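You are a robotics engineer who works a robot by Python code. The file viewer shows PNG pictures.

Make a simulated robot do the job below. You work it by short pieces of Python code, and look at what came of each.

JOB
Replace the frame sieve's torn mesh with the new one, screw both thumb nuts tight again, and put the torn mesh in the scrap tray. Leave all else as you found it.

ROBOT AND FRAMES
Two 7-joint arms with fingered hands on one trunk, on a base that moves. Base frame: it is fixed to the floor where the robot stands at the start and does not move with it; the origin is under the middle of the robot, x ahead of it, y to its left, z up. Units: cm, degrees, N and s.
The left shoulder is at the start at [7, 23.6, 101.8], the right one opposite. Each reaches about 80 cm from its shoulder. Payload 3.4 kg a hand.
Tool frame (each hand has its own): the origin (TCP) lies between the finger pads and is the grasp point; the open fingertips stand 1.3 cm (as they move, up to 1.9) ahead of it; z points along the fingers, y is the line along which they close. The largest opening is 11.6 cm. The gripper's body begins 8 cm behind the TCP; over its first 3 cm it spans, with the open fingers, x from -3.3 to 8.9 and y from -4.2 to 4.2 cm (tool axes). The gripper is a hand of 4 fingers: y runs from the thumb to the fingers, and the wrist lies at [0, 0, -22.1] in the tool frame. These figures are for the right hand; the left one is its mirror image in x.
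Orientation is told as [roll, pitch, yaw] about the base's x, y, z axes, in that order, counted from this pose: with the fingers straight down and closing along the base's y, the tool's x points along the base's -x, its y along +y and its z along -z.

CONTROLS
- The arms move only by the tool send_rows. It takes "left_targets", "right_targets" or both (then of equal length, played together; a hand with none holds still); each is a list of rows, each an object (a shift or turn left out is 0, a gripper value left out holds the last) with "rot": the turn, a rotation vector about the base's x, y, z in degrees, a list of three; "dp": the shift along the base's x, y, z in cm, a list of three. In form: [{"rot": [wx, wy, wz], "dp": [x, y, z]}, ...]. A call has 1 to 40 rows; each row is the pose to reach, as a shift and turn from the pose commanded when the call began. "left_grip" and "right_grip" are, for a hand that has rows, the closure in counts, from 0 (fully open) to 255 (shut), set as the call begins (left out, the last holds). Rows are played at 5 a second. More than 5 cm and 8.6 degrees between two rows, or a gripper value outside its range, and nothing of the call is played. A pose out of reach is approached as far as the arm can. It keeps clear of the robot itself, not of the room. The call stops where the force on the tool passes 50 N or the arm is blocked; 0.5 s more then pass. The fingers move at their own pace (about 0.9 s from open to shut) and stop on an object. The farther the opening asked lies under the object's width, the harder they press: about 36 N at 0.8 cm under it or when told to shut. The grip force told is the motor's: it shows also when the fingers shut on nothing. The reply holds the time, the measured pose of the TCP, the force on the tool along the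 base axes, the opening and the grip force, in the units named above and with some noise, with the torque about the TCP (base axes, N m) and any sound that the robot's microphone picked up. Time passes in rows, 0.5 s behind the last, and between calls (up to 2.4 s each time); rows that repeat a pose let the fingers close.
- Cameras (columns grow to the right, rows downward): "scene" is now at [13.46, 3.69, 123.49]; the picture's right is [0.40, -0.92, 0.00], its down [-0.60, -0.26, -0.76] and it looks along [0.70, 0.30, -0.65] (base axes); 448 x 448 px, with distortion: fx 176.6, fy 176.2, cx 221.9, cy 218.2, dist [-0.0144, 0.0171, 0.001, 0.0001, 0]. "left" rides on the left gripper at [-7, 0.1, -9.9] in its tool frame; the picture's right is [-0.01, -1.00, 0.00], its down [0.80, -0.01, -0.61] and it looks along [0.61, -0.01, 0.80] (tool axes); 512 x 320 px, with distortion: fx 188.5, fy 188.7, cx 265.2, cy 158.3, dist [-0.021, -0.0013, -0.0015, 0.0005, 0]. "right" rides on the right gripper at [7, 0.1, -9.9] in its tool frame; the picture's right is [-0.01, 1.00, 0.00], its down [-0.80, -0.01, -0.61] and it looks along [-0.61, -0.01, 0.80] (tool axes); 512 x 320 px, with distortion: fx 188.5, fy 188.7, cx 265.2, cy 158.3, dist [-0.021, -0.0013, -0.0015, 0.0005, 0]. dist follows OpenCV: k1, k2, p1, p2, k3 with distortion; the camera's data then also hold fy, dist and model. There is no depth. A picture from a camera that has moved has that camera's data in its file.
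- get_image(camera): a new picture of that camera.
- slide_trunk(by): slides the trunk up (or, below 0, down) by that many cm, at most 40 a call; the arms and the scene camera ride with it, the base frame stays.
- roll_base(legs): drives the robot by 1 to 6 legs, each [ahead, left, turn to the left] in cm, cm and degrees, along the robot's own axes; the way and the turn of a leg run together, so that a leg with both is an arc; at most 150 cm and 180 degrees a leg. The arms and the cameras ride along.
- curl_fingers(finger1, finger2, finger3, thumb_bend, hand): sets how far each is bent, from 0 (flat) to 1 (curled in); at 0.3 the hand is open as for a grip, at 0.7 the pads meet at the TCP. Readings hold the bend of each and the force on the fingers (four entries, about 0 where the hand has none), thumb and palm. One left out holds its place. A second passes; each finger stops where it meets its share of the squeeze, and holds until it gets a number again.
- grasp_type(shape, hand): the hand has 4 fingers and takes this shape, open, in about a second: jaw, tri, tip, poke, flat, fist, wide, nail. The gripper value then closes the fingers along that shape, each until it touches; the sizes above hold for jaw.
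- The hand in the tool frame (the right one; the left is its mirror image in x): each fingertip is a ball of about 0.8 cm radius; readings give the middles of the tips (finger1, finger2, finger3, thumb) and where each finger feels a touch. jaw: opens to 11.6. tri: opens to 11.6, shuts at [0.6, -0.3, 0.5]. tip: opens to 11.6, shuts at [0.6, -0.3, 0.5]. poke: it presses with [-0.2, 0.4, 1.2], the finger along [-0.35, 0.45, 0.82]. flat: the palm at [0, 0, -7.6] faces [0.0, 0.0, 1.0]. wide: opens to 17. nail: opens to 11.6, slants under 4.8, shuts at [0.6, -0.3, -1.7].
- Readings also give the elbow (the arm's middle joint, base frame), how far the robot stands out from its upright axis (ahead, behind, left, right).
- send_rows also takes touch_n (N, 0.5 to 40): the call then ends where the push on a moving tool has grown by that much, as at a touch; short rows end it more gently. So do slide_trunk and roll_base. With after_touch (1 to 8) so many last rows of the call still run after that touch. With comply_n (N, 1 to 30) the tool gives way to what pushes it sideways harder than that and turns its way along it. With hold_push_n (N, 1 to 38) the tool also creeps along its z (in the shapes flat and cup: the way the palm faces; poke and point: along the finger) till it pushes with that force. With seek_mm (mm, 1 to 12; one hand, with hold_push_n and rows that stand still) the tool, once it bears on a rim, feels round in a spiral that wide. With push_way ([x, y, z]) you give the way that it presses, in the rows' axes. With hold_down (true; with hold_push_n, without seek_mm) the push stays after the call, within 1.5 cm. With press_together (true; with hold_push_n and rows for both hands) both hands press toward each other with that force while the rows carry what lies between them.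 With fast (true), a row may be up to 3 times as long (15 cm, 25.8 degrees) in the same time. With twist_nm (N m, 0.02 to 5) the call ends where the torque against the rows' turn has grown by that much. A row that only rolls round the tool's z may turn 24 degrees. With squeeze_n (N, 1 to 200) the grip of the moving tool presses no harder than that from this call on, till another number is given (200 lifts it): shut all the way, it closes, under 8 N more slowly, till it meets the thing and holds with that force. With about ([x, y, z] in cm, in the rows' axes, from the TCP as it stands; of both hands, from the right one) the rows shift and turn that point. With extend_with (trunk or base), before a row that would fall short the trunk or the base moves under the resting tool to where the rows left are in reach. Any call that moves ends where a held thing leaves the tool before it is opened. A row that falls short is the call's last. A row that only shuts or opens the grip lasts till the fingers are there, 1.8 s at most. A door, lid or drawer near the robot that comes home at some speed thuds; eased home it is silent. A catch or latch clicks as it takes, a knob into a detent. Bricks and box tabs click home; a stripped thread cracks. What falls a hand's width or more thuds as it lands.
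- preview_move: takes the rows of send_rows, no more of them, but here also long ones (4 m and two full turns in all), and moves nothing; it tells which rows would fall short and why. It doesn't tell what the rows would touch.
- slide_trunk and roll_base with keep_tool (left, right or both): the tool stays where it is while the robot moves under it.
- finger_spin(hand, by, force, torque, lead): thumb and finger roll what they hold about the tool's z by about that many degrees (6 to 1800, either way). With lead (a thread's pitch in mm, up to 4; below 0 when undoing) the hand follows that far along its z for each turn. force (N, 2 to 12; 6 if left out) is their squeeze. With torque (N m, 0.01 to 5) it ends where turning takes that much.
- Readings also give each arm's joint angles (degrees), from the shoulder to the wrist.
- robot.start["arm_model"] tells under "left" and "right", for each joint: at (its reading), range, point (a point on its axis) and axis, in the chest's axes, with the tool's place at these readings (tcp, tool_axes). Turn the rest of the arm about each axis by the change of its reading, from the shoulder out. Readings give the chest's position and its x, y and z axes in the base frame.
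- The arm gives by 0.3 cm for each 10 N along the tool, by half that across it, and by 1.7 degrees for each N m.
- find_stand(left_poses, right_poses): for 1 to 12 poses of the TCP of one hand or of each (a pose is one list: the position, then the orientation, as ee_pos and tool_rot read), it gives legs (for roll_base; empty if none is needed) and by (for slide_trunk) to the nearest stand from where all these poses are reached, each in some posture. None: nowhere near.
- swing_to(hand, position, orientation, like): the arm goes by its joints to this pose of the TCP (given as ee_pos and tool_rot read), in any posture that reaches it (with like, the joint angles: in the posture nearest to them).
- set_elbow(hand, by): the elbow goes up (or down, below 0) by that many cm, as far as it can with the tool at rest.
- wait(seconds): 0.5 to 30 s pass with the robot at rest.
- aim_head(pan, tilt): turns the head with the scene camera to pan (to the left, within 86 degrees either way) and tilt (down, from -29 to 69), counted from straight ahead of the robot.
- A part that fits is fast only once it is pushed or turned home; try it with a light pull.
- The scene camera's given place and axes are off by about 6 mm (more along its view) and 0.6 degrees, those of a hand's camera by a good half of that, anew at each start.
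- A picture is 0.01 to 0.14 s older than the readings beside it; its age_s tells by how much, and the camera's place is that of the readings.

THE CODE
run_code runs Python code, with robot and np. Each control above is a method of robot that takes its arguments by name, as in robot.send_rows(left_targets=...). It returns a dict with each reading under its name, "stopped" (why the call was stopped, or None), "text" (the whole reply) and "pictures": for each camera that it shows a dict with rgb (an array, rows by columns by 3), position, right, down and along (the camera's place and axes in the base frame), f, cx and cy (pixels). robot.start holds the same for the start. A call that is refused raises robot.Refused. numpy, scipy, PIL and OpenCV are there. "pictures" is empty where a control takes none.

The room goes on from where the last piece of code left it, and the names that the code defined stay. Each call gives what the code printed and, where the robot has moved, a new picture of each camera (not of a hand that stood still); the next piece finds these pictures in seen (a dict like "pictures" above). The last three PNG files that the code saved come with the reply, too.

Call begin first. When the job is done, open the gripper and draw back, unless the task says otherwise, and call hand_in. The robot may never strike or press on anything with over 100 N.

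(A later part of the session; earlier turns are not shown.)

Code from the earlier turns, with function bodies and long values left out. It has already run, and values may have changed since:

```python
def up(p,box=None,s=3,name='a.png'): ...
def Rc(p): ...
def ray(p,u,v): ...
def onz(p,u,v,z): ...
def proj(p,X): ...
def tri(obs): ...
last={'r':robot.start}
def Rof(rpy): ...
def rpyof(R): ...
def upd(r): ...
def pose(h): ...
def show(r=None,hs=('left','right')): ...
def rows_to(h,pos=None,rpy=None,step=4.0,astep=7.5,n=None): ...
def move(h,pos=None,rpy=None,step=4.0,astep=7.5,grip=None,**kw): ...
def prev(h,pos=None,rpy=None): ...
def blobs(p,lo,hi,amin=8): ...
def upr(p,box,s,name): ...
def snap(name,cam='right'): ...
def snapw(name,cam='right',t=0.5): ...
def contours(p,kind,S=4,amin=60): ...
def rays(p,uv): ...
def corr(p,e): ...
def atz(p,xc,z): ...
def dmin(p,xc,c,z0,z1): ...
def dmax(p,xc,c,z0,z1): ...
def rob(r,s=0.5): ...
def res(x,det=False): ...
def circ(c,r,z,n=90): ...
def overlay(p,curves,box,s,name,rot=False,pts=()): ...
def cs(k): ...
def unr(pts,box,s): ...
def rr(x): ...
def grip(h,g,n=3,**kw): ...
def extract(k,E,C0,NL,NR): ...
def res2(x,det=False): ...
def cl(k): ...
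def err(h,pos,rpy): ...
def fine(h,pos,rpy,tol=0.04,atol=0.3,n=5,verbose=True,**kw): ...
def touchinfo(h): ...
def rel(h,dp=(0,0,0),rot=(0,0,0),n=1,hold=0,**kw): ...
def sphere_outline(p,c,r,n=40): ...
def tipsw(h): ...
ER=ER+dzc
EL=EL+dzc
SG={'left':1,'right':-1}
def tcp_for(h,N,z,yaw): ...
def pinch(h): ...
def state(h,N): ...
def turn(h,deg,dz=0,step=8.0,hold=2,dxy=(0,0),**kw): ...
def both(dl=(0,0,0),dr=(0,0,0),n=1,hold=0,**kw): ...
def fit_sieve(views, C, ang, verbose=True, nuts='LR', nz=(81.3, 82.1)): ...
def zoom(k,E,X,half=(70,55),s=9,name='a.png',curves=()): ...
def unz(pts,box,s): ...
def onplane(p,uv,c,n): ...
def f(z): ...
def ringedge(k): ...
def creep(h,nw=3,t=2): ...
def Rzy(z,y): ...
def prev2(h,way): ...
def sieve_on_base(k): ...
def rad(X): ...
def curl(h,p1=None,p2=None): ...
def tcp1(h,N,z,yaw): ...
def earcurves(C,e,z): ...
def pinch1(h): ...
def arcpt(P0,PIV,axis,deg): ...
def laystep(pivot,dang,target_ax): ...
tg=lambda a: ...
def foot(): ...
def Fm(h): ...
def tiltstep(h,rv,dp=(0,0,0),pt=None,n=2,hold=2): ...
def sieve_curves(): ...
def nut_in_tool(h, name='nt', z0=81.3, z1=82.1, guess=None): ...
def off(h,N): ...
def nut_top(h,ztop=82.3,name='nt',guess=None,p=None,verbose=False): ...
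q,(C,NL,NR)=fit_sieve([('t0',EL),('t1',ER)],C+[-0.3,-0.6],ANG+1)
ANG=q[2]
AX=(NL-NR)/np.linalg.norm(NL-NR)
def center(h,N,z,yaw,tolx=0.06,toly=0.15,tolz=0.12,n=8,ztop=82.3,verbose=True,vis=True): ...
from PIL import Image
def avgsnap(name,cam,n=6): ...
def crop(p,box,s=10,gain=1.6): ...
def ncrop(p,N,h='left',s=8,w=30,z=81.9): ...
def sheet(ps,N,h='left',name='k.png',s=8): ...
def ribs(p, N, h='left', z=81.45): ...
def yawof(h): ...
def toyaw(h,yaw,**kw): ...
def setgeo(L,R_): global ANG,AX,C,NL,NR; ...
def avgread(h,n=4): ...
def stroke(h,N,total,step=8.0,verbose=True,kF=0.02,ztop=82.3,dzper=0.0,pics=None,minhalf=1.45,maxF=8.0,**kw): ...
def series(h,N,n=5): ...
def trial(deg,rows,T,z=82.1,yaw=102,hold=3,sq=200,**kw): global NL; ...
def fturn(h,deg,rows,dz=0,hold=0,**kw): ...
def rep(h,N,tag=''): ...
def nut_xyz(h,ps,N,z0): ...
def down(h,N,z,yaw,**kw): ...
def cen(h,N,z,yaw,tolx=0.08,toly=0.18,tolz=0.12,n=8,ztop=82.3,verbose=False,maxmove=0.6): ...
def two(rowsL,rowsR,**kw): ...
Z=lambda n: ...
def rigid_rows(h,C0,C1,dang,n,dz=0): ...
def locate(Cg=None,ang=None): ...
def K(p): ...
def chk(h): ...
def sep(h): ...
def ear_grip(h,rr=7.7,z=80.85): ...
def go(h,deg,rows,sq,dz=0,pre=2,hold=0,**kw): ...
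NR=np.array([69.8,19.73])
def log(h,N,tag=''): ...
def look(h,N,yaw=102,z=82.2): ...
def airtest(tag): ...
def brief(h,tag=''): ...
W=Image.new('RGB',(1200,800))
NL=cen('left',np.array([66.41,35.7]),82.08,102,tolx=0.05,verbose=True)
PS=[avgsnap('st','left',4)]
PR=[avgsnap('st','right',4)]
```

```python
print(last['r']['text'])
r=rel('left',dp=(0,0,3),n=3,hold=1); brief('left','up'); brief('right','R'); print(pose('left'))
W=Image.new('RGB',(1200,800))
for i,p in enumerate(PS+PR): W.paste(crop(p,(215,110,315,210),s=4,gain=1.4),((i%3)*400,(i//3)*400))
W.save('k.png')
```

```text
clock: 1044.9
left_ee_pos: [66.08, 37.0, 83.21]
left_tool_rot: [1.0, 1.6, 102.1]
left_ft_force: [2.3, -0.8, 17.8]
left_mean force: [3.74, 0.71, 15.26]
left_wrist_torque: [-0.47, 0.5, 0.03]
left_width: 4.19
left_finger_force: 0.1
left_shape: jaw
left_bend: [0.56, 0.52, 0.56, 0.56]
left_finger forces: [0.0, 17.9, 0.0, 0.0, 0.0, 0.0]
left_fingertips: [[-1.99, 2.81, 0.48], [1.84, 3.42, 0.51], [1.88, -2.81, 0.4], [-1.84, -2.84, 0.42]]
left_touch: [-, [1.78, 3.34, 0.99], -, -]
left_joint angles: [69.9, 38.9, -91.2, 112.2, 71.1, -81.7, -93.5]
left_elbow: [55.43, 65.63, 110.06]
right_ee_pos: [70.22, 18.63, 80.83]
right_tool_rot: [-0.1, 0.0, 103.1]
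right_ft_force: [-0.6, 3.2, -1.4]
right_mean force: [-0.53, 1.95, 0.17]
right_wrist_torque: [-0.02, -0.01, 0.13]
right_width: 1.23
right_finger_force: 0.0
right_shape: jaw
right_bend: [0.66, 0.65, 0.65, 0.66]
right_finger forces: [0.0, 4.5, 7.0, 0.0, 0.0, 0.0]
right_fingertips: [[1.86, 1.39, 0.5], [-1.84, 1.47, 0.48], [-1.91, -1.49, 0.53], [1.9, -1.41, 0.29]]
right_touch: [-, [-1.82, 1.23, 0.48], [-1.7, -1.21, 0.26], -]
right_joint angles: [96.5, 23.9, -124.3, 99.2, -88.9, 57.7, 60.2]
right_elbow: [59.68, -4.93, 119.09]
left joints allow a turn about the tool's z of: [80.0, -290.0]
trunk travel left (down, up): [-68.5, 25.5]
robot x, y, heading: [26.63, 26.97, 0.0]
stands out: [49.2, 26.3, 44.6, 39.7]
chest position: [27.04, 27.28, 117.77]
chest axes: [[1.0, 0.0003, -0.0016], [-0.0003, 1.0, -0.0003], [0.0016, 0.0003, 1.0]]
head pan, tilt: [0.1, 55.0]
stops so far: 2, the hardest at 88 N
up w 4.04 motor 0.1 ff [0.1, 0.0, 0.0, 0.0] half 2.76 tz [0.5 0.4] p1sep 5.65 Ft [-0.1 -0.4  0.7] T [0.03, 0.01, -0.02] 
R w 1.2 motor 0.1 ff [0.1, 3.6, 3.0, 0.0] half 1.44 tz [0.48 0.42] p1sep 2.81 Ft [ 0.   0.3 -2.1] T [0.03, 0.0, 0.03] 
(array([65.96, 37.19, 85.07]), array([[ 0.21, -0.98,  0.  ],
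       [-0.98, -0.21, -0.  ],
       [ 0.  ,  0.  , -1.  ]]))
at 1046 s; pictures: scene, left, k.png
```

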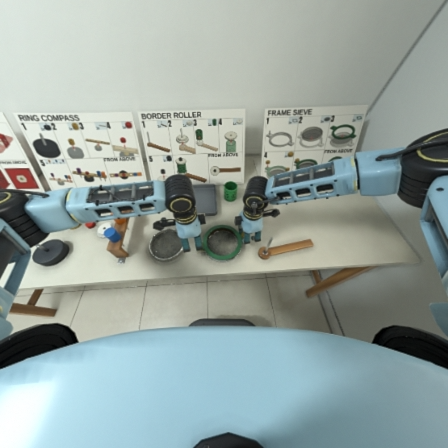

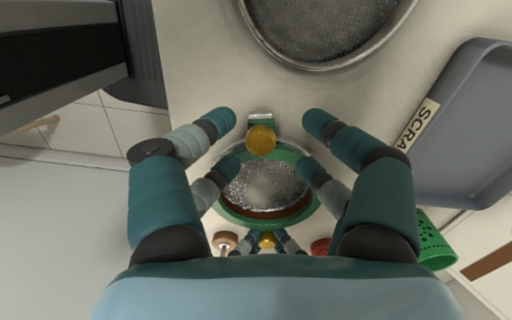

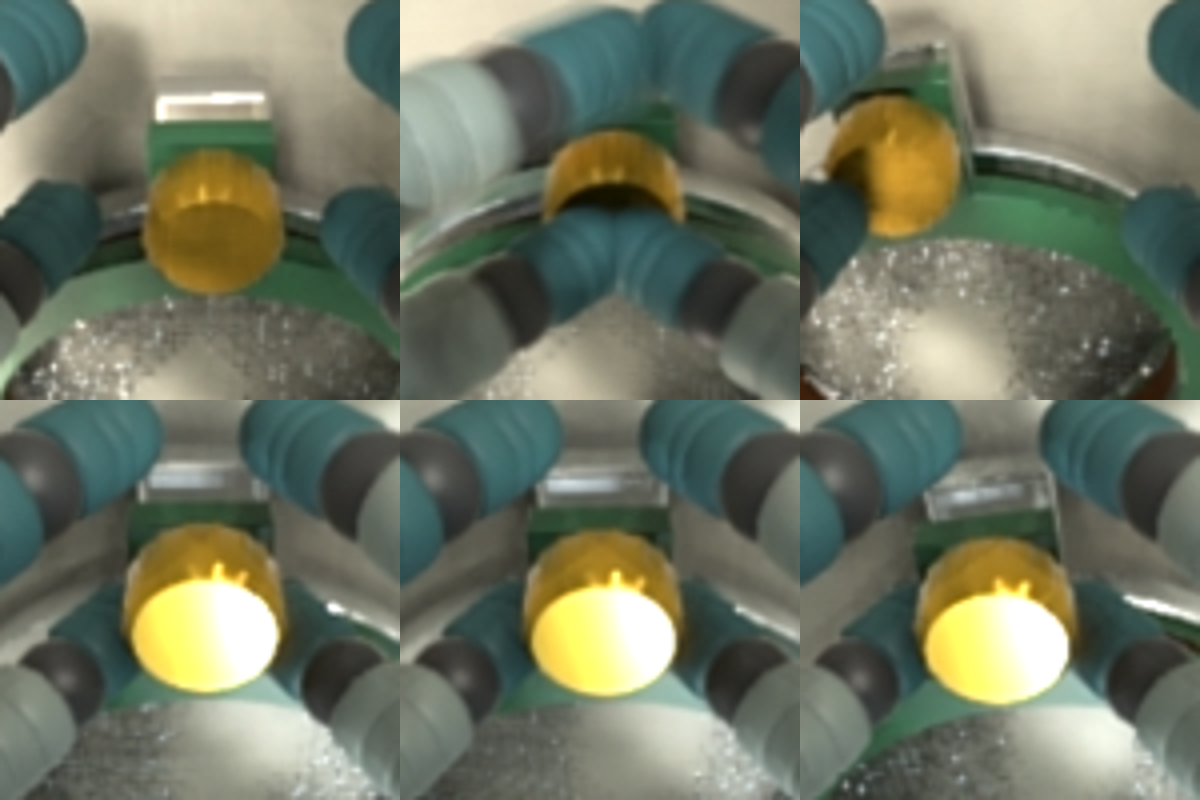

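```python
grip('right',168,n=2)
rel('left',dp=(0,0,2),n=1)
def tl(h): 
    r=last['r']; return f"w {r[h+'_width']} m {r[h+'_finger_force']} bend {r[h+'_bend']} tips {np.array(r[h+'_fingertips']).round(1).tolist()} t {r['clock']}"
for k in range(3):
    grip('left',226,n=1,squeeze_n=200); print(tl('left')); grip('left',168,n=1); print('   ',tl('left'))
for shp in ('tip','nail'):
    upd(robot.grasp_type(shape=shp,hand='left')); print(shp,tl('left'))
    for g in (168,200,226,255):
        grip('left',g,n=2,squeeze_n=10); print('   ',g,tl('left'))
    if shp=='nail': crop(snap('x','left'),(165,60,365,260),s=4,gain=1.3).save('a.png')
upd(robot.grasp_type(shape='jaw',hand='left')); grip('left',168,n=2)
```

```text
w 1.17 m 0.0 bend [0.7, 0.69, 0.69, 0.66] tips [[-2.0, 0.9, 0.3], [1.9, 1.0, 0.2], [1.8, -1.0, 0.3], [-1.8, -1.2, 0.4]] t 1048.9
    w 3.95 m 0.0 bend [0.57, 0.57, 0.57, 0.56] tips [[-2.0, 2.8, 0.5], [1.9, 2.7, 0.4], [1.9, -2.7, 0.5], [-1.8, -2.8, 0.5]] t 1049.7
w 1.28 m 0.0 bend [0.66, 0.66, 0.67, 0.65] tips [[-2.0, 1.3, 0.5], [1.8, 1.4, 0.4], [1.9, -1.3, 0.4], [-1.8, -1.4, 0.4]] t 1050.9
    w 3.86 m 0.1 bend [0.57, 0.57, 0.57, 0.56] tips [[-1.9, 2.7, 0.6], [2.0, 2.6, 0.5], [1.9, -2.8, 0.5], [-1.8, -2.7, 0.4]] t 1051.6
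w 1.29 m 0.0 bend [0.66, 0.66, 0.66, 0.66] tips [[-1.8, 1.4, 0.5], [2.0, 1.4, 0.4], [1.9, -1.4, 0.4], [-1.7, -1.5, 0.5]] t 1052.8
    w 3.83 m 0.1 bend [0.57, 0.57, 0.57, 0.57] tips [[-1.9, 2.6, 0.5], [1.9, 2.7, 0.5], [1.9, -2.8, 0.4], [-1.8, -2.8, 0.5]] t 1053.7
tip w 11.62 m 0.0 bend [0.31, 0.31, 0.31, 0.24] tips [[-1.8, 6.4, 0.5], [1.9, 6.4, 0.6], [1.9, -6.5, 0.5], [-1.8, -6.5, 0.5]] t 1054.6
    168 w 3.83 m 0.0 bend [0.57, 0.57, 0.57, 0.57] tips [[-1.9, 2.7, 0.5], [1.9, 2.8, 0.5], [1.8, -2.7, 0.4], [-1.8, -2.8, 0.5]] t 1056.7
    200 w 2.53 m 0.1 bend [0.62, 0.62, 0.62, 0.61] tips [[-1.9, 2.0, 0.4], [1.8, 2.0, 0.6], [1.9, -2.0, 0.5], [-1.8, -2.2, 0.4]] t 1058.0
    226 w 1.31 m 0.1 bend [0.67, 0.67, 0.67, 0.65] tips [[-1.9, 1.3, 0.4], [1.9, 1.3, 0.4], [1.9, -1.3, 0.4], [-1.9, -1.5, 0.4]] t 1059.3
    255 w 0.0 m 10.2 bend [0.71, 0.71, 0.71, 0.7] tips [[-1.9, 0.6, 0.4], [1.9, 0.5, 0.4], [1.9, -0.6, 0.4], [-1.8, -0.5, 0.4]] t 1060.7
nail w 11.51 m 0.0 bend [0.33, 0.33, 0.34, 0.31] tips [[-1.9, 6.0, 0.8], [1.8, 6.2, 0.6], [1.9, -6.0, 0.7], [-1.8, -6.0, 0.8]] t 1061.6
    168 w 3.86 m 0.0 bend [0.61, 0.61, 0.61, 0.48] tips [[-1.8, 2.6, -1.6], [1.8, 2.5, -1.6], [1.9, -2.5, -1.6], [-2.0, -2.4, -1.6]] t 1063.5
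    200 w 2.49 m 0.1 bend [0.66, 0.66, 0.66, 0.48] tips [[-1.9, 2.0, -1.8], [1.9, 2.0, -1.8], [1.9, -2.0, -1.8], [-1.9, -2.0, -1.7]] t 1064.6
    226 w 1.32 m 0.1 bend [0.72, 0.72, 0.72, 0.48] tips [[-1.9, 1.3, -1.9], [1.9, 1.3, -2.0], [1.9, -1.3, -2.0], [-1.9, -1.4, -1.7]] t 1065.6
    255 w 0.03 m 10.1 bend [0.76, 0.77, 0.77, 0.56] tips [[-1.9, 0.7, -1.8], [1.9, 0.6, -1.9], [1.9, -0.7, -1.8], [-1.9, -0.5, -1.7]] t 1066.9
at 1070 s; pictures: scene, right, left, a.png
```

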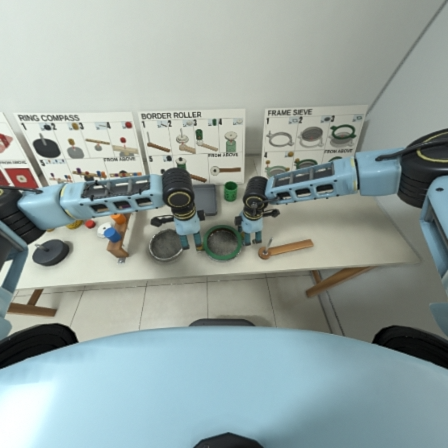

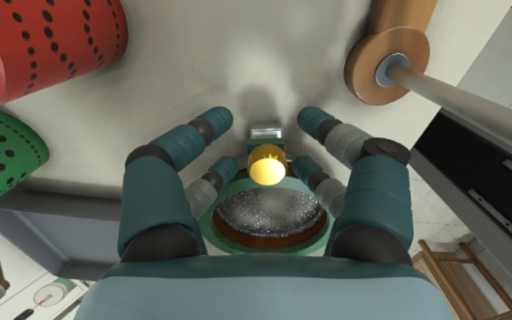

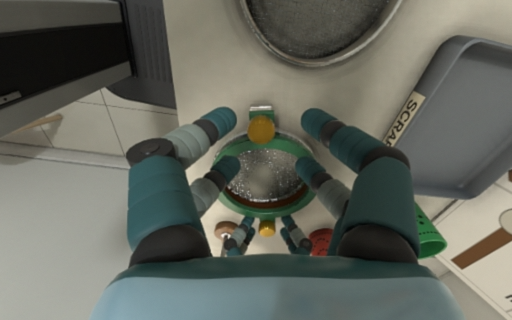

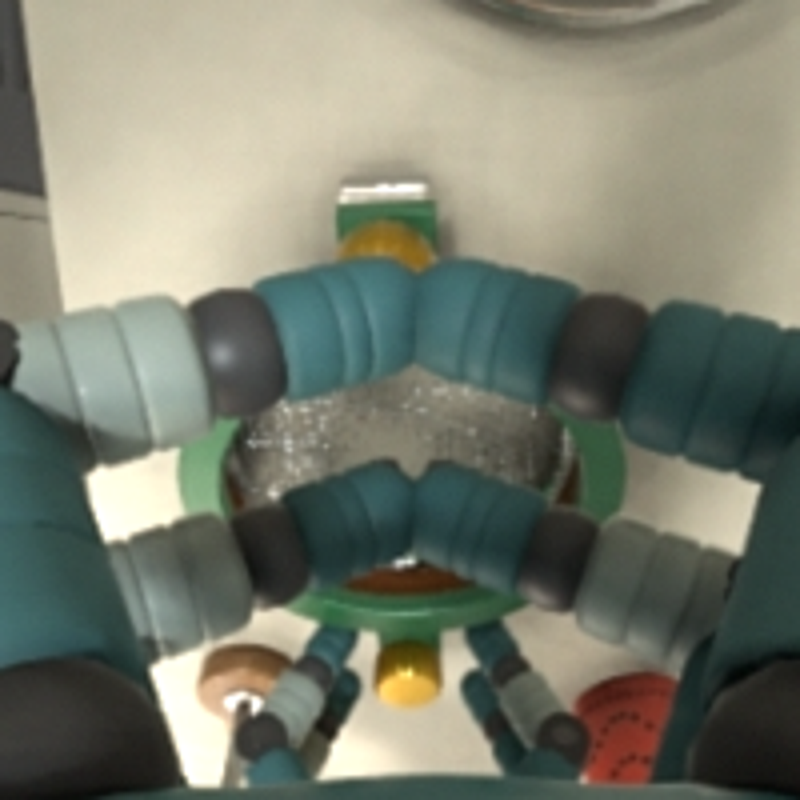

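```python
PAIR={'left':2,'right':2}
def setpair(h,k):
    PAIR[h]=k; SG[h]=(1 if h=='left' else -1)*(1 if k==2 else -1)
def ids(h): return (1,2) if PAIR[h]==2 else (0,3)
def brief(h,tag=''):
    r=last['r']; tp=np.array(r[h+'_fingertips']); R=pose(h)[1]; a,b=ids(h); c,d=(0,3) if PAIR[h]==2 else (1,2)
    print(f'{tag} w {r[h+"_width"]} motor {r[h+"_finger_force"]} ff {r[h+"_finger forces"][:4]} half {(tp[a,1]-tp[b,1])/2:.2f} tz {tp[[a,b],2]} other {np.linalg.norm(tp[c]-tp[d])/2:.2f} Ft {(R.T@np.array(r[h+"_ft_force"])).round(1)} Tz {r[h+"_wrist_torque"][2]} z {pose(h)[0][2]:.2f} yaw {yawof(h):.1f}',r['stopped'] or '')
nr=nut_top('right',guess=np.array([70.2,19.4])); nl=nut_top('left',guess=np.array([66.1,35.6])); print(nl,nr,np.linalg.norm(nl-nr)); setgeo(nl,nr)
setpair('left',1)
move('left',tcp_for('left',NL,85,103),[0,0,103]); NL=nut_top('left',guess=NL); print(NL)
down('left',NL,82.3,103); NL=cen('left',NL,82.25,103,tolx=0.05,verbose=True); brief('left','open')
for g in (200,208,216):
    grip('left',g,n=2,squeeze_n=200); brief('left',f'g{g}'); upd(robot.wait(seconds=1)); brief('left','   +1s'); o=off('left',nut_top('left',guess=NL)); print('     ',o)
    if abs(o[0])>0.4: break
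crop(snap('x','left'),(185,60,345,220),s=5,gain=1.3).save('a.png')
grip('left',168,n=2)
```

```text
[65.7  35.75] [70.06 19.42] 16.898552506366993
C [67.88 27.58] ANG 14.932156511423496
[65.72 35.62]
 centred 5 off [-0.03 -0.03 -0.04] N [65.73 35.61]
open w 4.02 motor 0.1 ff [0.0, 0.0, 0.0, 0.0] half 2.82 tz [0.52 0.35] other 2.77 Ft [ 0.8 -1.3  0.7] Tz -0.03 z 82.21 yaw 103.2 
g200 w 2.11 motor 1.5 ff [1.3, 0.0, 0.0, 0.1] half 1.81 tz [0.39 0.43] other 1.42 Ft [-0.9 -0.1 -1.2] Tz -0.03 z 82.26 yaw 103.0 
   +1s w 2.52 motor 1.1 ff [0.0, 0.0, 0.0, 0.1] half 1.94 tz [0.38 0.37] other 1.88 Ft [ 0.6 -0.2 -0.7] Tz -0.02 z 82.21 yaw 103.1 
      [-0.03 -0.11]
g208 w 2.14 motor 1.8 ff [2.9, 0.1, 0.0, 0.1] half 1.77 tz [0.39 0.37] other 1.32 Ft [-1.   0.1  0.3] Tz 0.01 z 82.21 yaw 103.1 
   +1s w 2.13 motor 0.3 ff [0.9, 0.0, 0.1, 0.0] half 1.83 tz [0.46 0.49] other 1.69 Ft [-1.  -0.3 -1.4] Tz -0.01 z 82.23 yaw 103.1 
      [-0.01 -0.1 ]
g216 w 1.96 motor 3.0 ff [3.9, 0.1, 0.1, 0.1] half 1.75 tz [0.4  0.47] other 1.01 Ft [-1.3  0.4 -0.1] Tz -0.02 z 82.23 yaw 103.2 
   +1s w 1.96 motor 3.3 ff [3.6, 0.0, 0.1, 0.0] half 1.79 tz [0.49 0.47] other 1.21 Ft [-0.1  0.8 -1.1] Tz -0.03 z 82.25 yaw 103.2 
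      [ 0.02 -0.1 ]
at 1084 s; pictures: scene, left, a.png
```

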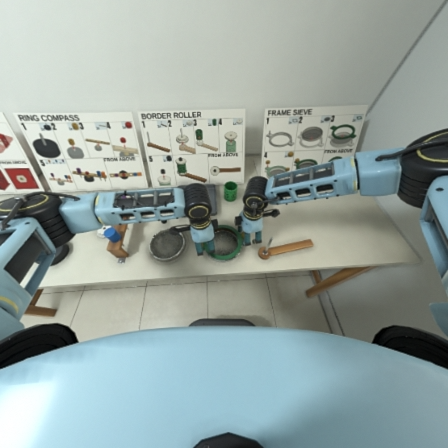

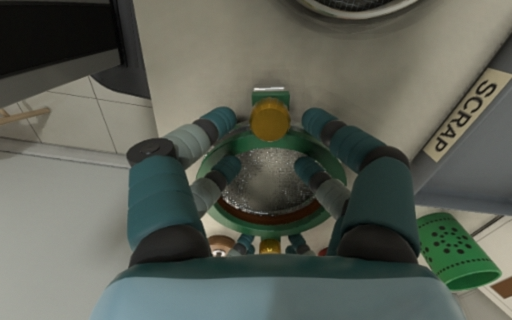

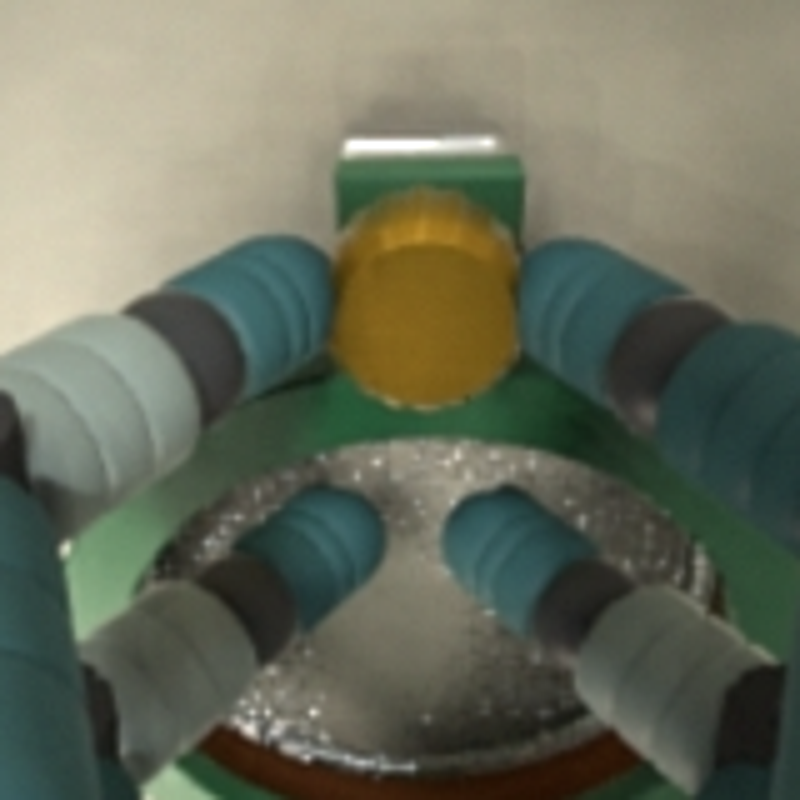

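```python
def fids(h): return (1,2) if PAIR[h]==2 else (0,4)
def brief(h,tag=''):
    r=last['r']; tp=np.array(r[h+'_fingertips']); R=pose(h)[1]; a,b=ids(h); c,d=(0,3) if PAIR[h]==2 else (1,2); ff=r[h+'_finger forces']
    print(f'{tag} w {r[h+"_width"]} motor {r[h+"_finger_force"]} ff {[ff[i] for i in (0,4,1,2)]} half {(tp[a,1]-tp[b,1])/2:.2f} tz {tp[[a,b],2]} other {np.linalg.norm(tp[c]-tp[d])/2:.2f} Ft {(R.T@np.array(r[h+"_ft_force"])).round(1)} Tz {r[h+"_wrist_torque"][2]} z {pose(h)[0][2]:.2f} yaw {yawof(h):.1f}',r['stopped'] or '')
def chk(h):
    r=last['r']; ff=[r[h+'_finger forces'][i] for i in fids(h)]
    if min(ff)<0.3*min(r[h+'_finger_force'],30) or min(ff)<1: raise RuntimeError(f'{h} lost its pinch {ff}')
rel('right',dp=(0,0,3.5),n=3); setpair('right',1); grip('right',180,n=2)
y=90+ANG; N=C-8.1*AX
r=move('right',tcp_for('right',N,84.3,y),[0,0,y]); print(pose('right')[0],r['stopped'])
NR=nut_top('right',guess=NR); NL=nut_top('left',guess=NL); setgeo(NL,NR); y=90+ANG; N=C-8.1*AX
fine('right',tcp_for('right',N,84.3,y),[0,0,y],tol=0.12,atol=0.7,verbose=False)
down('right',N,80.85,y); fine('right',tcp_for('right',N,80.85,y),[0,0,y],tol=0.12,atol=0.7,verbose=False); brief('right','open')
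grip('right',255,n=3,squeeze_n=15); brief('right','closed'); print(nut_top('right',guess=NR),NR)
for i in range(3): upd(robot.wait(seconds=1)); brief('right','   wait')
print(nut_top('right',guess=NR),nut_top('left',guess=NL))
```

```text
[69.6  21.57 84.38] None
C [67.88 27.47] ANG 14.09163768271302
STOP stopped in row 4 (right hand): the force on the tool changed by as much as was asked; the commanded pose now lies on the row's line, as far along as the tool got
Traceback (most recent call last):
  File "code139", line 13, in <module>
    down('right',N,80.85,y); fine('right',tcp_for('right',N,80.85,y),[0,0,y],tol=0.12,atol=0.7,verbose=False); brief('right','open')
    ~~~~^^^^^^^^^^^^^^^^^^^
  File "code117", line 4, in down
    if r['stopped']: raise RuntimeError('touched '+h)
                     ^^^^^^^^^^^^^^^^^^^^^^^^^^^^^^^^
RuntimeError: touched right
at 1091 s; pictures: scene, right
```

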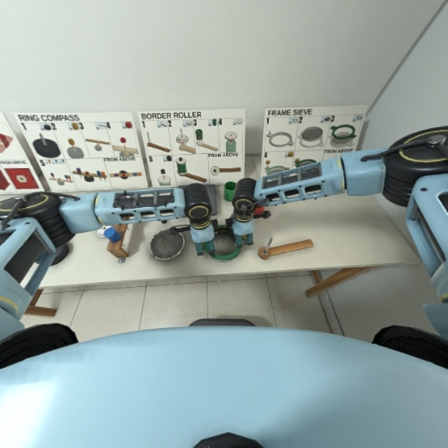

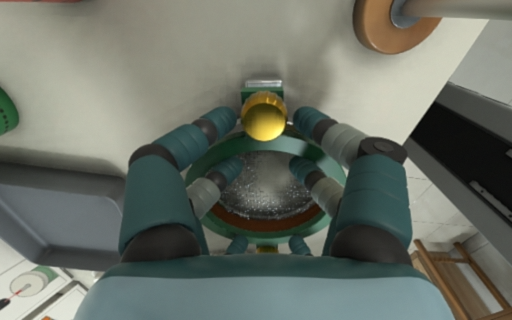

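```python
brief('right','now')
grip('right',198,n=2); brief('right','198')
fine('right',tcp_for('right',N,80.85,y),[0,0,y],tol=0.12,atol=0.7,verbose=False); brief('right','open')
grip('right',255,n=3,squeeze_n=15); brief('right','closed'); print(nut_top('right',guess=NR),NR)
for i in range(3): upd(robot.wait(seconds=1)); brief('right','   wait')
print(nut_top('right',guess=NR),nut_top('left',guess=NL))
```

```text
now w 3.49 motor 0.1 ff [0.0, 0.1, 1.3, 0.5] half 2.49 tz [0.44 0.56] other 2.50 Ft [-0.3 -0.9  0.2] Tz -0.01 z 81.05 yaw 104.1 stopped in row 4 (right hand): the force on the tool changed by as much as was asked; the commanded pose now lies on the row's line, as far along as the tool got
198 w 1.9 motor 0.6 ff [6.1, 10.9, 0.0, 0.0] half 0.99 tz [0.18 0.21] other 1.37 Ft [ -0.    0.6 -13.8] Tz -0.06 z 81.45 yaw 103.6 
STOP stopped in row 2 (right hand): the held thing left the tool; the commanded pose is now the measured one
open w 2.59 motor 0.0 ff [0.0, 0.0, 0.0, 0.0] half 2.11 tz [0.54 0.41] other 2.07 Ft [-0.   1.2 -0.4] Tz -0.03 z 80.86 yaw 104.3 stopped in row 2 (right hand): the held thing left the tool; the commanded pose is now the measured one
closed w 1.43 motor 6.9 ff [3.1, 4.0, 0.0, 0.1] half 1.81 tz [0.36 0.41] other 0.63 Ft [ 0.1 -0.2 -0.2] Tz 0.03 z 80.84 yaw 104.3 
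[70.03 18.58] [69.91 19.37]
   wait w 1.3 motor 8.2 ff [4.5, 5.3, 0.0, 0.0] half 1.48 tz [0.32 0.32] other 0.40 Ft [-0.1 -0.3 -0.3] Tz 0.01 z 80.85 yaw 104.3 
   wait w 1.3 motor 8.0 ff [4.6, 5.2, 0.0, 0.0] half 1.48 tz [0.32 0.32] other 0.40 Ft [ 0.  -0.8 -0.2] Tz 0.03 z 80.85 yaw 104.3 
   wait w 1.3 motor 7.5 ff [4.6, 5.1, 0.1, 0.0] half 1.48 tz [0.32 0.32] other 0.40 Ft [ 0.   0.3 -0.3] Tz 0.03 z 80.85 yaw 104.3 
[70.07 18.58] [66.69 35.13]
at 1100 s; pictures: scene, right
```

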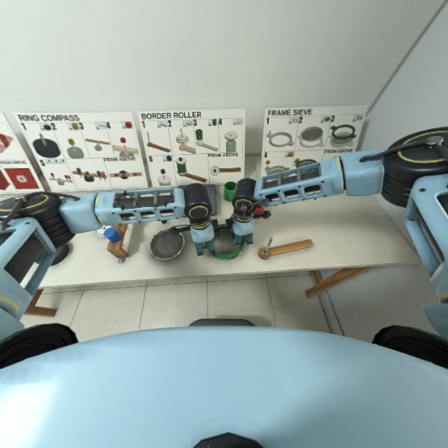

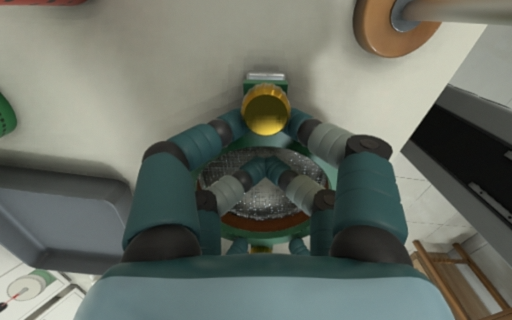

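```python
ims=[]
for i in range(12):
    if i%3==2: upd(robot.wait(seconds=0.5+0.03*i)); brief('right','w')
    p=snap('x','right'); ims.append(p); 
print([round(p['age_s'],3) for p in ims])
A=np.array([p['rgb'].astype(float) for p in ims]); sd=A.std(0).mean(2)
print(sd[90:200,200:330].max(),np.percentile(sd,[50,90,99]))
Image.fromarray(np.clip(sd*20,0,255).astype(np.uint8)).crop((165,60,365,260)).resize((800,800),Image.NEAREST).save('a.png')
Image.fromarray(np.clip(A.mean(0)*1.5,0,255).astype(np.uint8)).crop((190,55,340,205)).resize((900,900),Image.BICUBIC).save('b.png')
```

```text
w w 1.3 motor 7.9 ff [4.4, 5.2, 0.0, 0.0] half 1.48 tz [0.32 0.32] other 0.40 Ft [-0.  -1.1  0.2] Tz 0.01 z 80.85 yaw 104.3 
w w 1.3 motor 7.7 ff [4.6, 5.2, 0.0, 0.0] half 1.48 tz [0.32 0.32] other 0.40 Ft [-0.1 -0.4  0.3] Tz 0.02 z 80.85 yaw 104.3 
w w 1.3 motor 7.7 ff [4.6, 5.3, 0.0, 0.0] half 1.48 tz [0.32 0.32] other 0.40 Ft [-0.3 -1.3 -0.2] Tz 0.0 z 80.85 yaw 104.3 
w w 1.3 motor 8.0 ff [4.5, 5.2, 0.0, 0.0] half 1.48 tz [0.32 0.32] other 0.40 Ft [-0.5 -0.5 -0. ] Tz 0.01 z 80.85 yaw 104.3 
[0.045, 0.045, 0.047, 0.047, 0.047, 0.048, 0.048, 0.048, 0.049, 0.049, 0.049, 0.051]
15.350718976530311 [5.02 7.56 8.83]
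at 1103 s; pictures: scene, a.png, b.png
```

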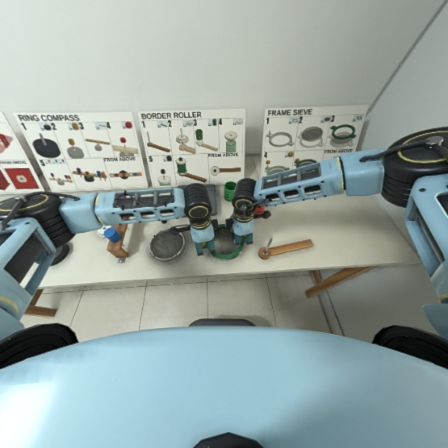

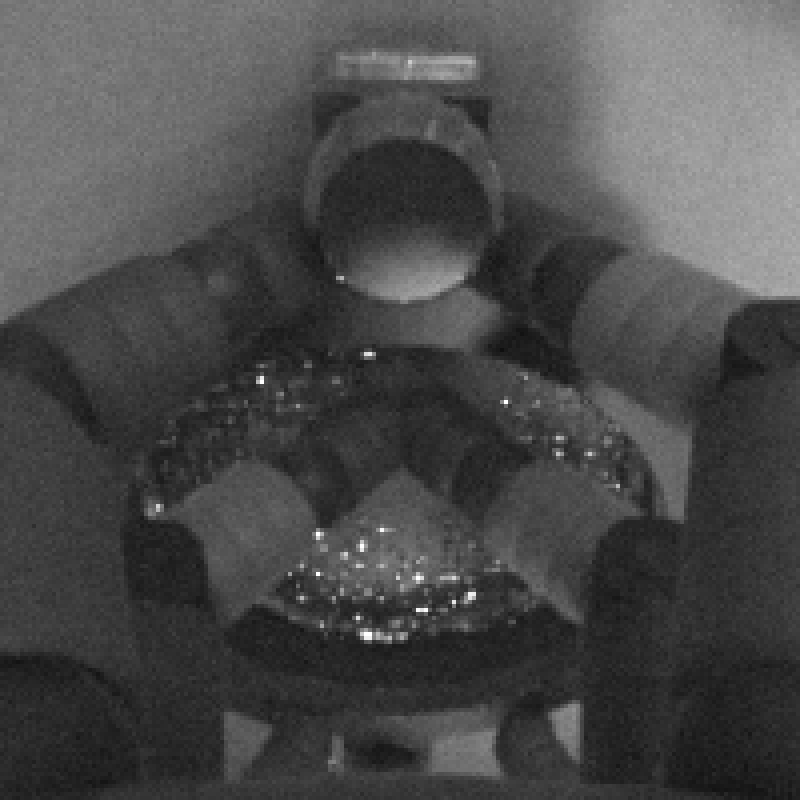

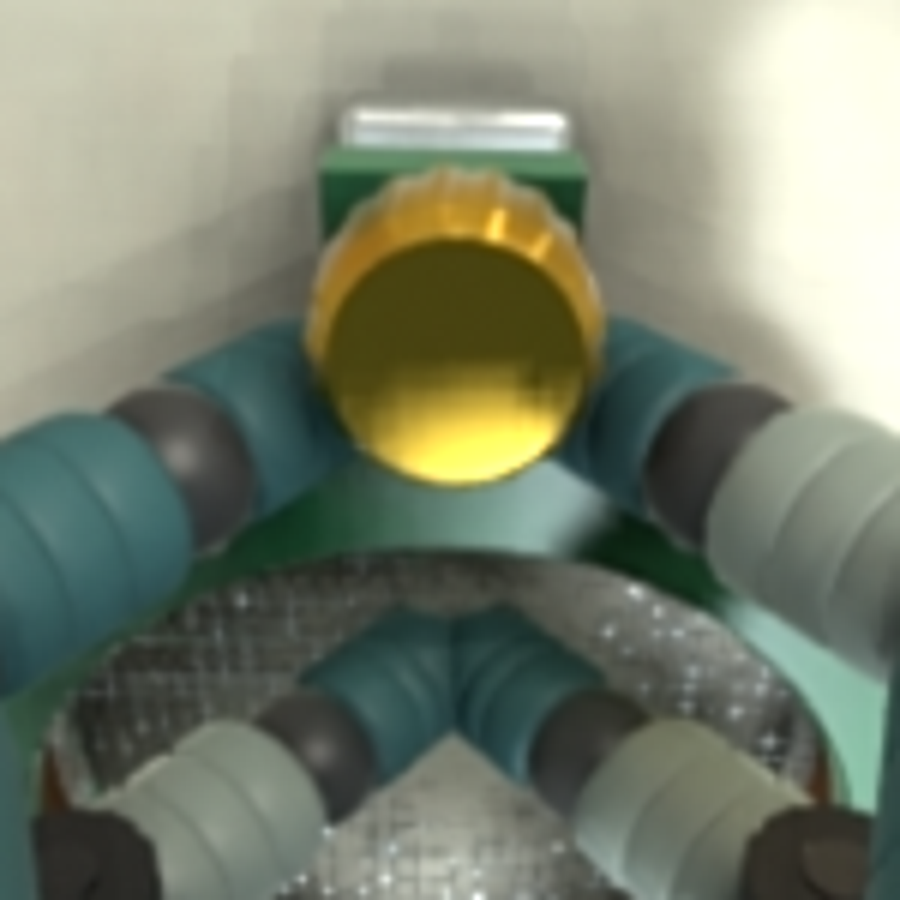

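```python
brief('left','open')
NL=nut_top('left',guess=np.array([66.69,35.13])); NR=nut_top('right',guess=np.array([70.07,18.58])); print(NL,NR,np.linalg.norm(NL-NR))
NL=cen('left',NL,82.2,102,tolx=0.05,verbose=True)
for sq in (6,12,20,30):
    grip('left',255,n=2,squeeze_n=sq); brief('left',f'sq{sq}'); o=off('left',nut_top('left',guess=NL)); print('     ',o); brief('right','        R')
    tp=np.array(last['r']['left_fingertips'])
    if abs(o[0])>0.4 or (tp[0,1]-tp[3,1])/2<1.5: break
grip('left',168,n=2)
```

```text
open w 3.9 motor 0.0 ff [0.0, 0.0, 0.0, 0.0] half 2.80 tz [0.48 0.47] other 2.69 Ft [-0.1  0.5 -0.4] Tz 0.02 z 82.22 yaw 103.1 
[66.69 35.13] [70.07 18.58] 16.887950779476395
 centred 3 off [-0.   -0.01  0.07] N [66.66 34.99]
sq6 w 1.58 motor 0.3 ff [0.4, 0.9, 0.0, 0.1] half 2.01 tz [0.54 0.54] other 0.97 Ft [ 0.3 -0.5  0.3] Tz -0.02 z 82.26 yaw 102.1 
      [-0.03  0.01]
        R w 1.2 motor 7.4 ff [5.0, 4.9, 0.0, 0.0] half 1.45 tz [0.32 0.43] other 0.40 Ft [ 0.   0.3 -0.7] Tz -0.02 z 80.87 yaw 104.3 
sq12 w 1.29 motor 7.0 ff [3.8, 3.6, 0.0, 0.0] half 1.48 tz [0.3  0.36] other 0.46 Ft [-1.7  0.5 -0.7] Tz 0.0 z 82.28 yaw 102.1 
      [0.07 0.05]
        R w 1.13 motor 8.6 ff [5.9, 6.8, 0.0, 0.0] half 1.46 tz [0.32 0.37] other 0.41 Ft [ 0.7 -0.7 -0.2] Tz -0.01 z 80.87 yaw 104.3
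at 1108 s; pictures: scene, left
```

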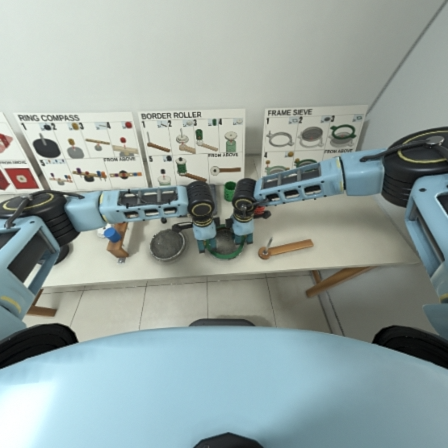

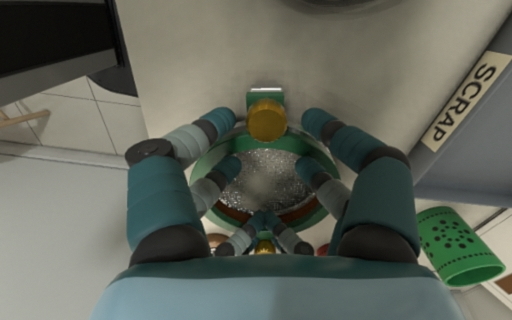

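```python
from scipy.ndimage import map_coordinates
def unwrap(p,N,h='left',ztop=82.3,a0=None):
    n_=nut_top(h,ztop,p=p,guess=N); n_=N if n_ is None else n_
    q=corr(p,EL if h=='left' else ER)
    if a0 is None: a0=90+ANG if h=='left' else ANG-90
    a=np.radians(a0+np.arange(-70,70.1,0.2)); prof=[(1.27,z) for z in np.linspace(ztop-1.4,ztop-0.2,40)]+[(r_,z) for r_,z in zip(np.linspace(1.27,1.05,24),np.linspace(ztop-0.2,ztop,24))]+[(r_,ztop) for r_ in np.linspace(1.05,0.9,10)]
    out=np.zeros((len(prof),len(a),3))
    for i,(r_,z) in enumerate(prof):
        u=proj(q,np.c_[n_[0]+r_*np.cos(a),n_[1]+r_*np.sin(a),np.full(len(a),z)])
        for c in range(3): out[i,:,c]=map_coordinates(p['rgb'][...,c].astype(float),[u[:,1],u[:,0]],order=3)
    return out
def strips(L,name='k.png'):
    A=np.vstack([np.vstack([np.clip(u*1.7,0,255),np.zeros((3,u.shape[1],3))]) for u in L]).astype(np.uint8); A[:,::50]=A[:,::50]//2
    Image.fromarray(A).resize((A.shape[1]*3//2,A.shape[0]*2),Image.BICUBIC).save(name)
NL=cen('left',NL,82.2,102,tolx=0.06); U=[unwrap(avgsnap('k','left',8),NL)]
for k in range(3):
    grip('left',255,n=3,squeeze_n=9); brief('left','closed')
    fturn('left',7,1); brief('left','turned')
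    grip('left',168,n=2); NL=cen('left',NL,82.2,102,tolx=0.06); U.append(unwrap(avgsnap('k','left',8),NL))
strips(U)
```

```text
closed w 1.79 motor 0.0 ff [1.1, 0.9, 0.0, 0.0] half 1.89 tz [0.42 0.42] other 0.94 Ft [0.6 0.2 0.7] Tz 0.01 z 82.12 yaw 102.1 
turned w 1.55 motor 9.3 ff [1.2, 0.7, 0.0, 0.1] half 1.86 tz [0.42 0.4 ] other 0.64 Ft [ 0.1  0.1 -0.4] Tz 0.04 z 82.27 yaw 109.0 
Traceback (most recent call last):
  File "code143", line 19, in <module>
    grip('left',168,n=2); NL=cen('left',NL,82.2,102,tolx=0.06); U.append(unwrap(avgsnap('k','left',8),NL))
                             ~~~^^^^^^^^^^^^^^^^^^^^^^^^^^^^^^
  File "code117", line 13, in cen
    if last['r'][h+'_ft_force'][2]>2.5: raise RuntimeError(f'bearing on something {last["r"][h+"_ft_force"]}')
                                        ^^^^^^^^^^^^^^^^^^^^^^^^^^^^^^^^^^^^^^^^^^^^^^^^^^^^^^^^^^^^^^^^^^^^^^
RuntimeError: bearing on something [0.3, 1.2, 2.6]
at 1114 s; pictures: scene
```

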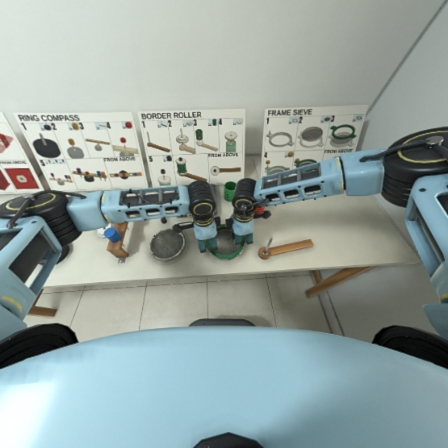

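```python
def cen(h,N,z,yaw,tolx=0.08,toly=0.18,tolz=0.12,n=8,ztop=82.3,verbose=False,maxmove=0.6):
    N0=np.array(N,float)
    for i in range(n):
        n_=nut_top(h,ztop,guess=N)
        if n_ is not None and np.linalg.norm(n_-N)<0.8: N=n_ if i==0 else 0.5*(N+n_)
        if np.linalg.norm(N-N0)>maxmove: raise RuntimeError(f'nut moved {N0} -> {N}')
        T=tcp_for(h,N,z,yaw); dp,rv=err(h,T,[0,0,yaw]); o=pose(h)[1].T@dp
        if last['r'][h+'_ft_force'][2]>4: raise RuntimeError(f'bearing on something {last["r"][h+"_ft_force"]}')
        if abs(o[0])<tolx and abs(o[1])<toly and abs(o[2])<tolz and np.linalg.norm(rv)<0.9: break
        k=0.8 if np.linalg.norm(rv)<10 else 8/np.linalg.norm(rv)
        r=upd(robot.send_rows(**{h+'_targets':[{'dp':(dp*k).tolist(),'rot':(rv*k).tolist()}]*2}))
    if verbose: print(' centred',i,'off',o,'N',N)
    return N
brief('left','now'); brief('right','R')
NL=cen('left',NL,82.25,102,tolx=0.06); U.append(unwrap(avgsnap('k','left',8),NL))
for k in range(2):
    grip('left',255,n=2,squeeze_n=12); brief('left','closed')
    for i in range(2): upd(robot.wait(seconds=0.8)); brief('left','   wait')
    fturn('left',7,1); brief('left','turned')
    grip('left',168,n=2); NL=cen('left',NL,82.25,102,tolx=0.06); U.append(unwrap(avgsnap('k','left',8),NL))
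strips(U)
```

```text
now w 3.97 motor 0.0 ff [0.0, 0.0, 0.0, 1.6] half 2.77 tz [0.39 0.46] other 2.77 Ft [-1.1 -0.6 -2.6] Tz 0.0 z 82.15 yaw 103.7 
R w 0.93 motor 12.8 ff [9.9, 10.4, 0.0, 0.0] half 1.38 tz [0.39 0.41] other 0.41 Ft [ 0.5 -0.2 -0.4] Tz 0.0 z 80.87 yaw 104.3 
closed w 1.48 motor 1.6 ff [0.0, 0.3, 0.0, 0.0] half 2.03 tz [0.49 0.5 ] other 0.83 Ft [ 0.1 -1.1 -0.3] Tz 0.0 z 82.19 yaw 102.1 
   wait w 1.33 motor 12.2 ff [8.5, 8.6, 0.1, 0.0] half 1.52 tz [0.21 0.39] other 0.42 Ft [-0.   0.   0.9] Tz -0.02 z 82.17 yaw 102.1 
   wait w 1.33 motor 11.9 ff [8.5, 8.5, 0.0, 0.0] half 1.52 tz [0.21 0.39] other 0.42 Ft [ 0.1 -0.2 -0.6] Tz -0.02 z 82.17 yaw 102.1 
turned w 1.32 motor 12.1 ff [8.9, 8.8, 0.1, 0.1] half 1.52 tz [0.21 0.39] other 0.42 Ft [-0.4  0.4 -2.2] Tz 0.04 z 82.34 yaw 109.2 
closed w 1.85 motor 2.0 ff [0.0, 0.1, 0.0, 0.1] half 2.02 tz [0.35 0.41] other 0.91 Ft [ 0.4  0.3 -0.3] Tz 0.01 z 82.23 yaw 101.7 
   wait w 1.61 motor 11.8 ff [0.1, 0.0, 0.0, 0.1] half 1.77 tz [0.4  0.38] other 0.59 Ft [-1.   0.1 -3.2] Tz 0.05 z 82.21 yaw 101.7 
   wait w 1.45 motor 12.2 ff [9.5, 9.5, 0.0, 0.0] half 1.66 tz [0.34 0.27] other 0.38 Ft [ 0.5 -0.8  0.6] Tz -0.04 z 82.21 yaw 101.7 
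turned w 1.3 motor 12.0 ff [0.0, 0.1, 0.1, 0.1] half 1.49 tz [0.31 0.27] other 0.40 Ft [ -0.8  -0.2 -26.8] Tz 0.03 z 82.50 yaw 108.9
at 1130 s; pictures: scene, k.png
```

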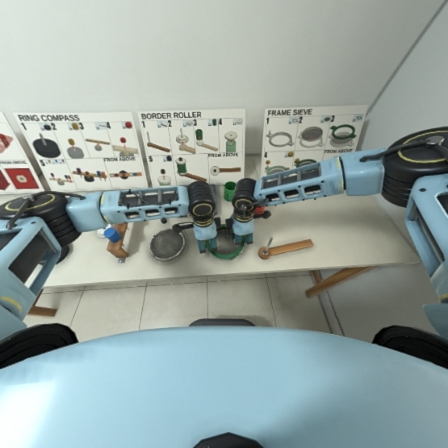

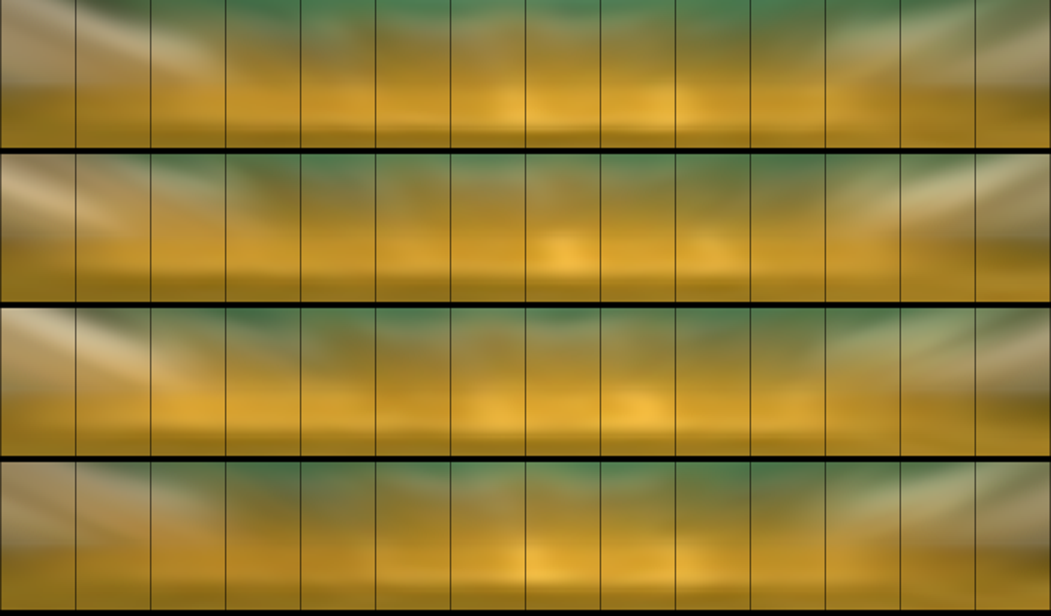

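```python
grip('right',190,n=2,squeeze_n=3); brief('right','open')
rel('right',dp=(0,0,4.5),n=4); grip('right',168,n=1); rel('right',dp=(0.9,-3.7,0),n=2)
NR=nut_top('right',guess=np.array([70.07,18.58])); NL=nut_top('left',guess=NL); print(NL,NR,np.linalg.norm(NL-NR)); setgeo(NL,NR)
def setpair(h,k):
    PAIR[h]=k; SG[h]=(1 if h=='left' else -1)*{2:1,1:-1,0:0}[k]
rel('left',dp=(0,0,2.5),n=2); setpair('left',0)
move('left',tcp_for('left',NL,84.7,102),[0,0,102]); down('left',NL,82.3,102); NL=cen('left',NL,82.25,102,tolx=0.06,toly=0.1,verbose=True)
def cage(h,tag=''):
    r=last['r']; tp=np.array(r[h+'_fingertips']); R=pose(h)[1]; ff=r[h+'_finger forces']
    print(f'{tag} motor {r[h+"_finger_force"]} ff {[ff[i] for i in (0,4,1,2)]} ty {tp[:,1].round(2)} tz {tp[:,2].round(2)} Ft {(R.T@np.array(r[h+"_ft_force"])).round(1)} Tz {r[h+"_wrist_torque"][2]} pos {pose(h)[0]} yaw {yawof(h):.1f}',r['stopped'] or '')
U=[unwrap(avgsnap('k','left',6),NL)]
grip('left',255,n=3,squeeze_n=12); cage('left','closed'); upd(robot.wait(seconds=1)); cage('left','wait')
crop(snap('x','left'),(185,60,345,220),s=5,gain=1.3).save('a.png')
fturn('left',7,1); cage('left','turned')
grip('left',168,n=2); NL=cen('left',NL,82.25,102,tolx=0.06); U.append(unwrap(avgsnap('k','left',6),NL)); strips(U)
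```

```text
open w 2.99 motor 3.0 ff [0.5, 0.2, 0.1, 0.1] half 2.24 tz [0.39 0.44] other 1.91 Ft [ 0.4 -0.5  0.4] Tz 0.01 z 80.85 yaw 104.3 
STOP stopped in row 4 (right hand): the held thing left the tool; the commanded pose is now the measured one
[66.7  34.93] [70.1  18.49] 16.786402400508234
C [68.4  26.71] ANG 11.690877388310916
 centred 1 off [-0.04 -0.04 -0.02] N [66.68 34.89]
closed motor 5.3 ff [0.1, 0.0, 0.0, 0.1] ty [ 0.64  0.48 -0.76 -0.41] tz [0.51 0.39 0.46 0.34] Ft [1.1 0.2 0.4] Tz 0.0 pos [66.67 34.82 82.2 ] yaw 102.1 
wait motor 5.9 ff [0.0, 0.1, 0.0, 0.0] ty [ 0.64  0.48 -0.76 -0.41] tz [0.51 0.39 0.46 0.34] Ft [1.5 0.3 0.4] Tz -0.03 pos [66.66 34.82 82.21] yaw 102.1 
turned motor 6.5 ff [0.0, 0.0, 0.0, 0.0] ty [ 0.65  0.48 -0.76 -0.41] tz [0.4  0.39 0.46 0.34] Ft [0.1 0.8 0.2] Tz 0.01 pos [66.65 34.81 82.22] yaw 109.2
at 1145 s; pictures: scene, right, left, a.png, k.png
```

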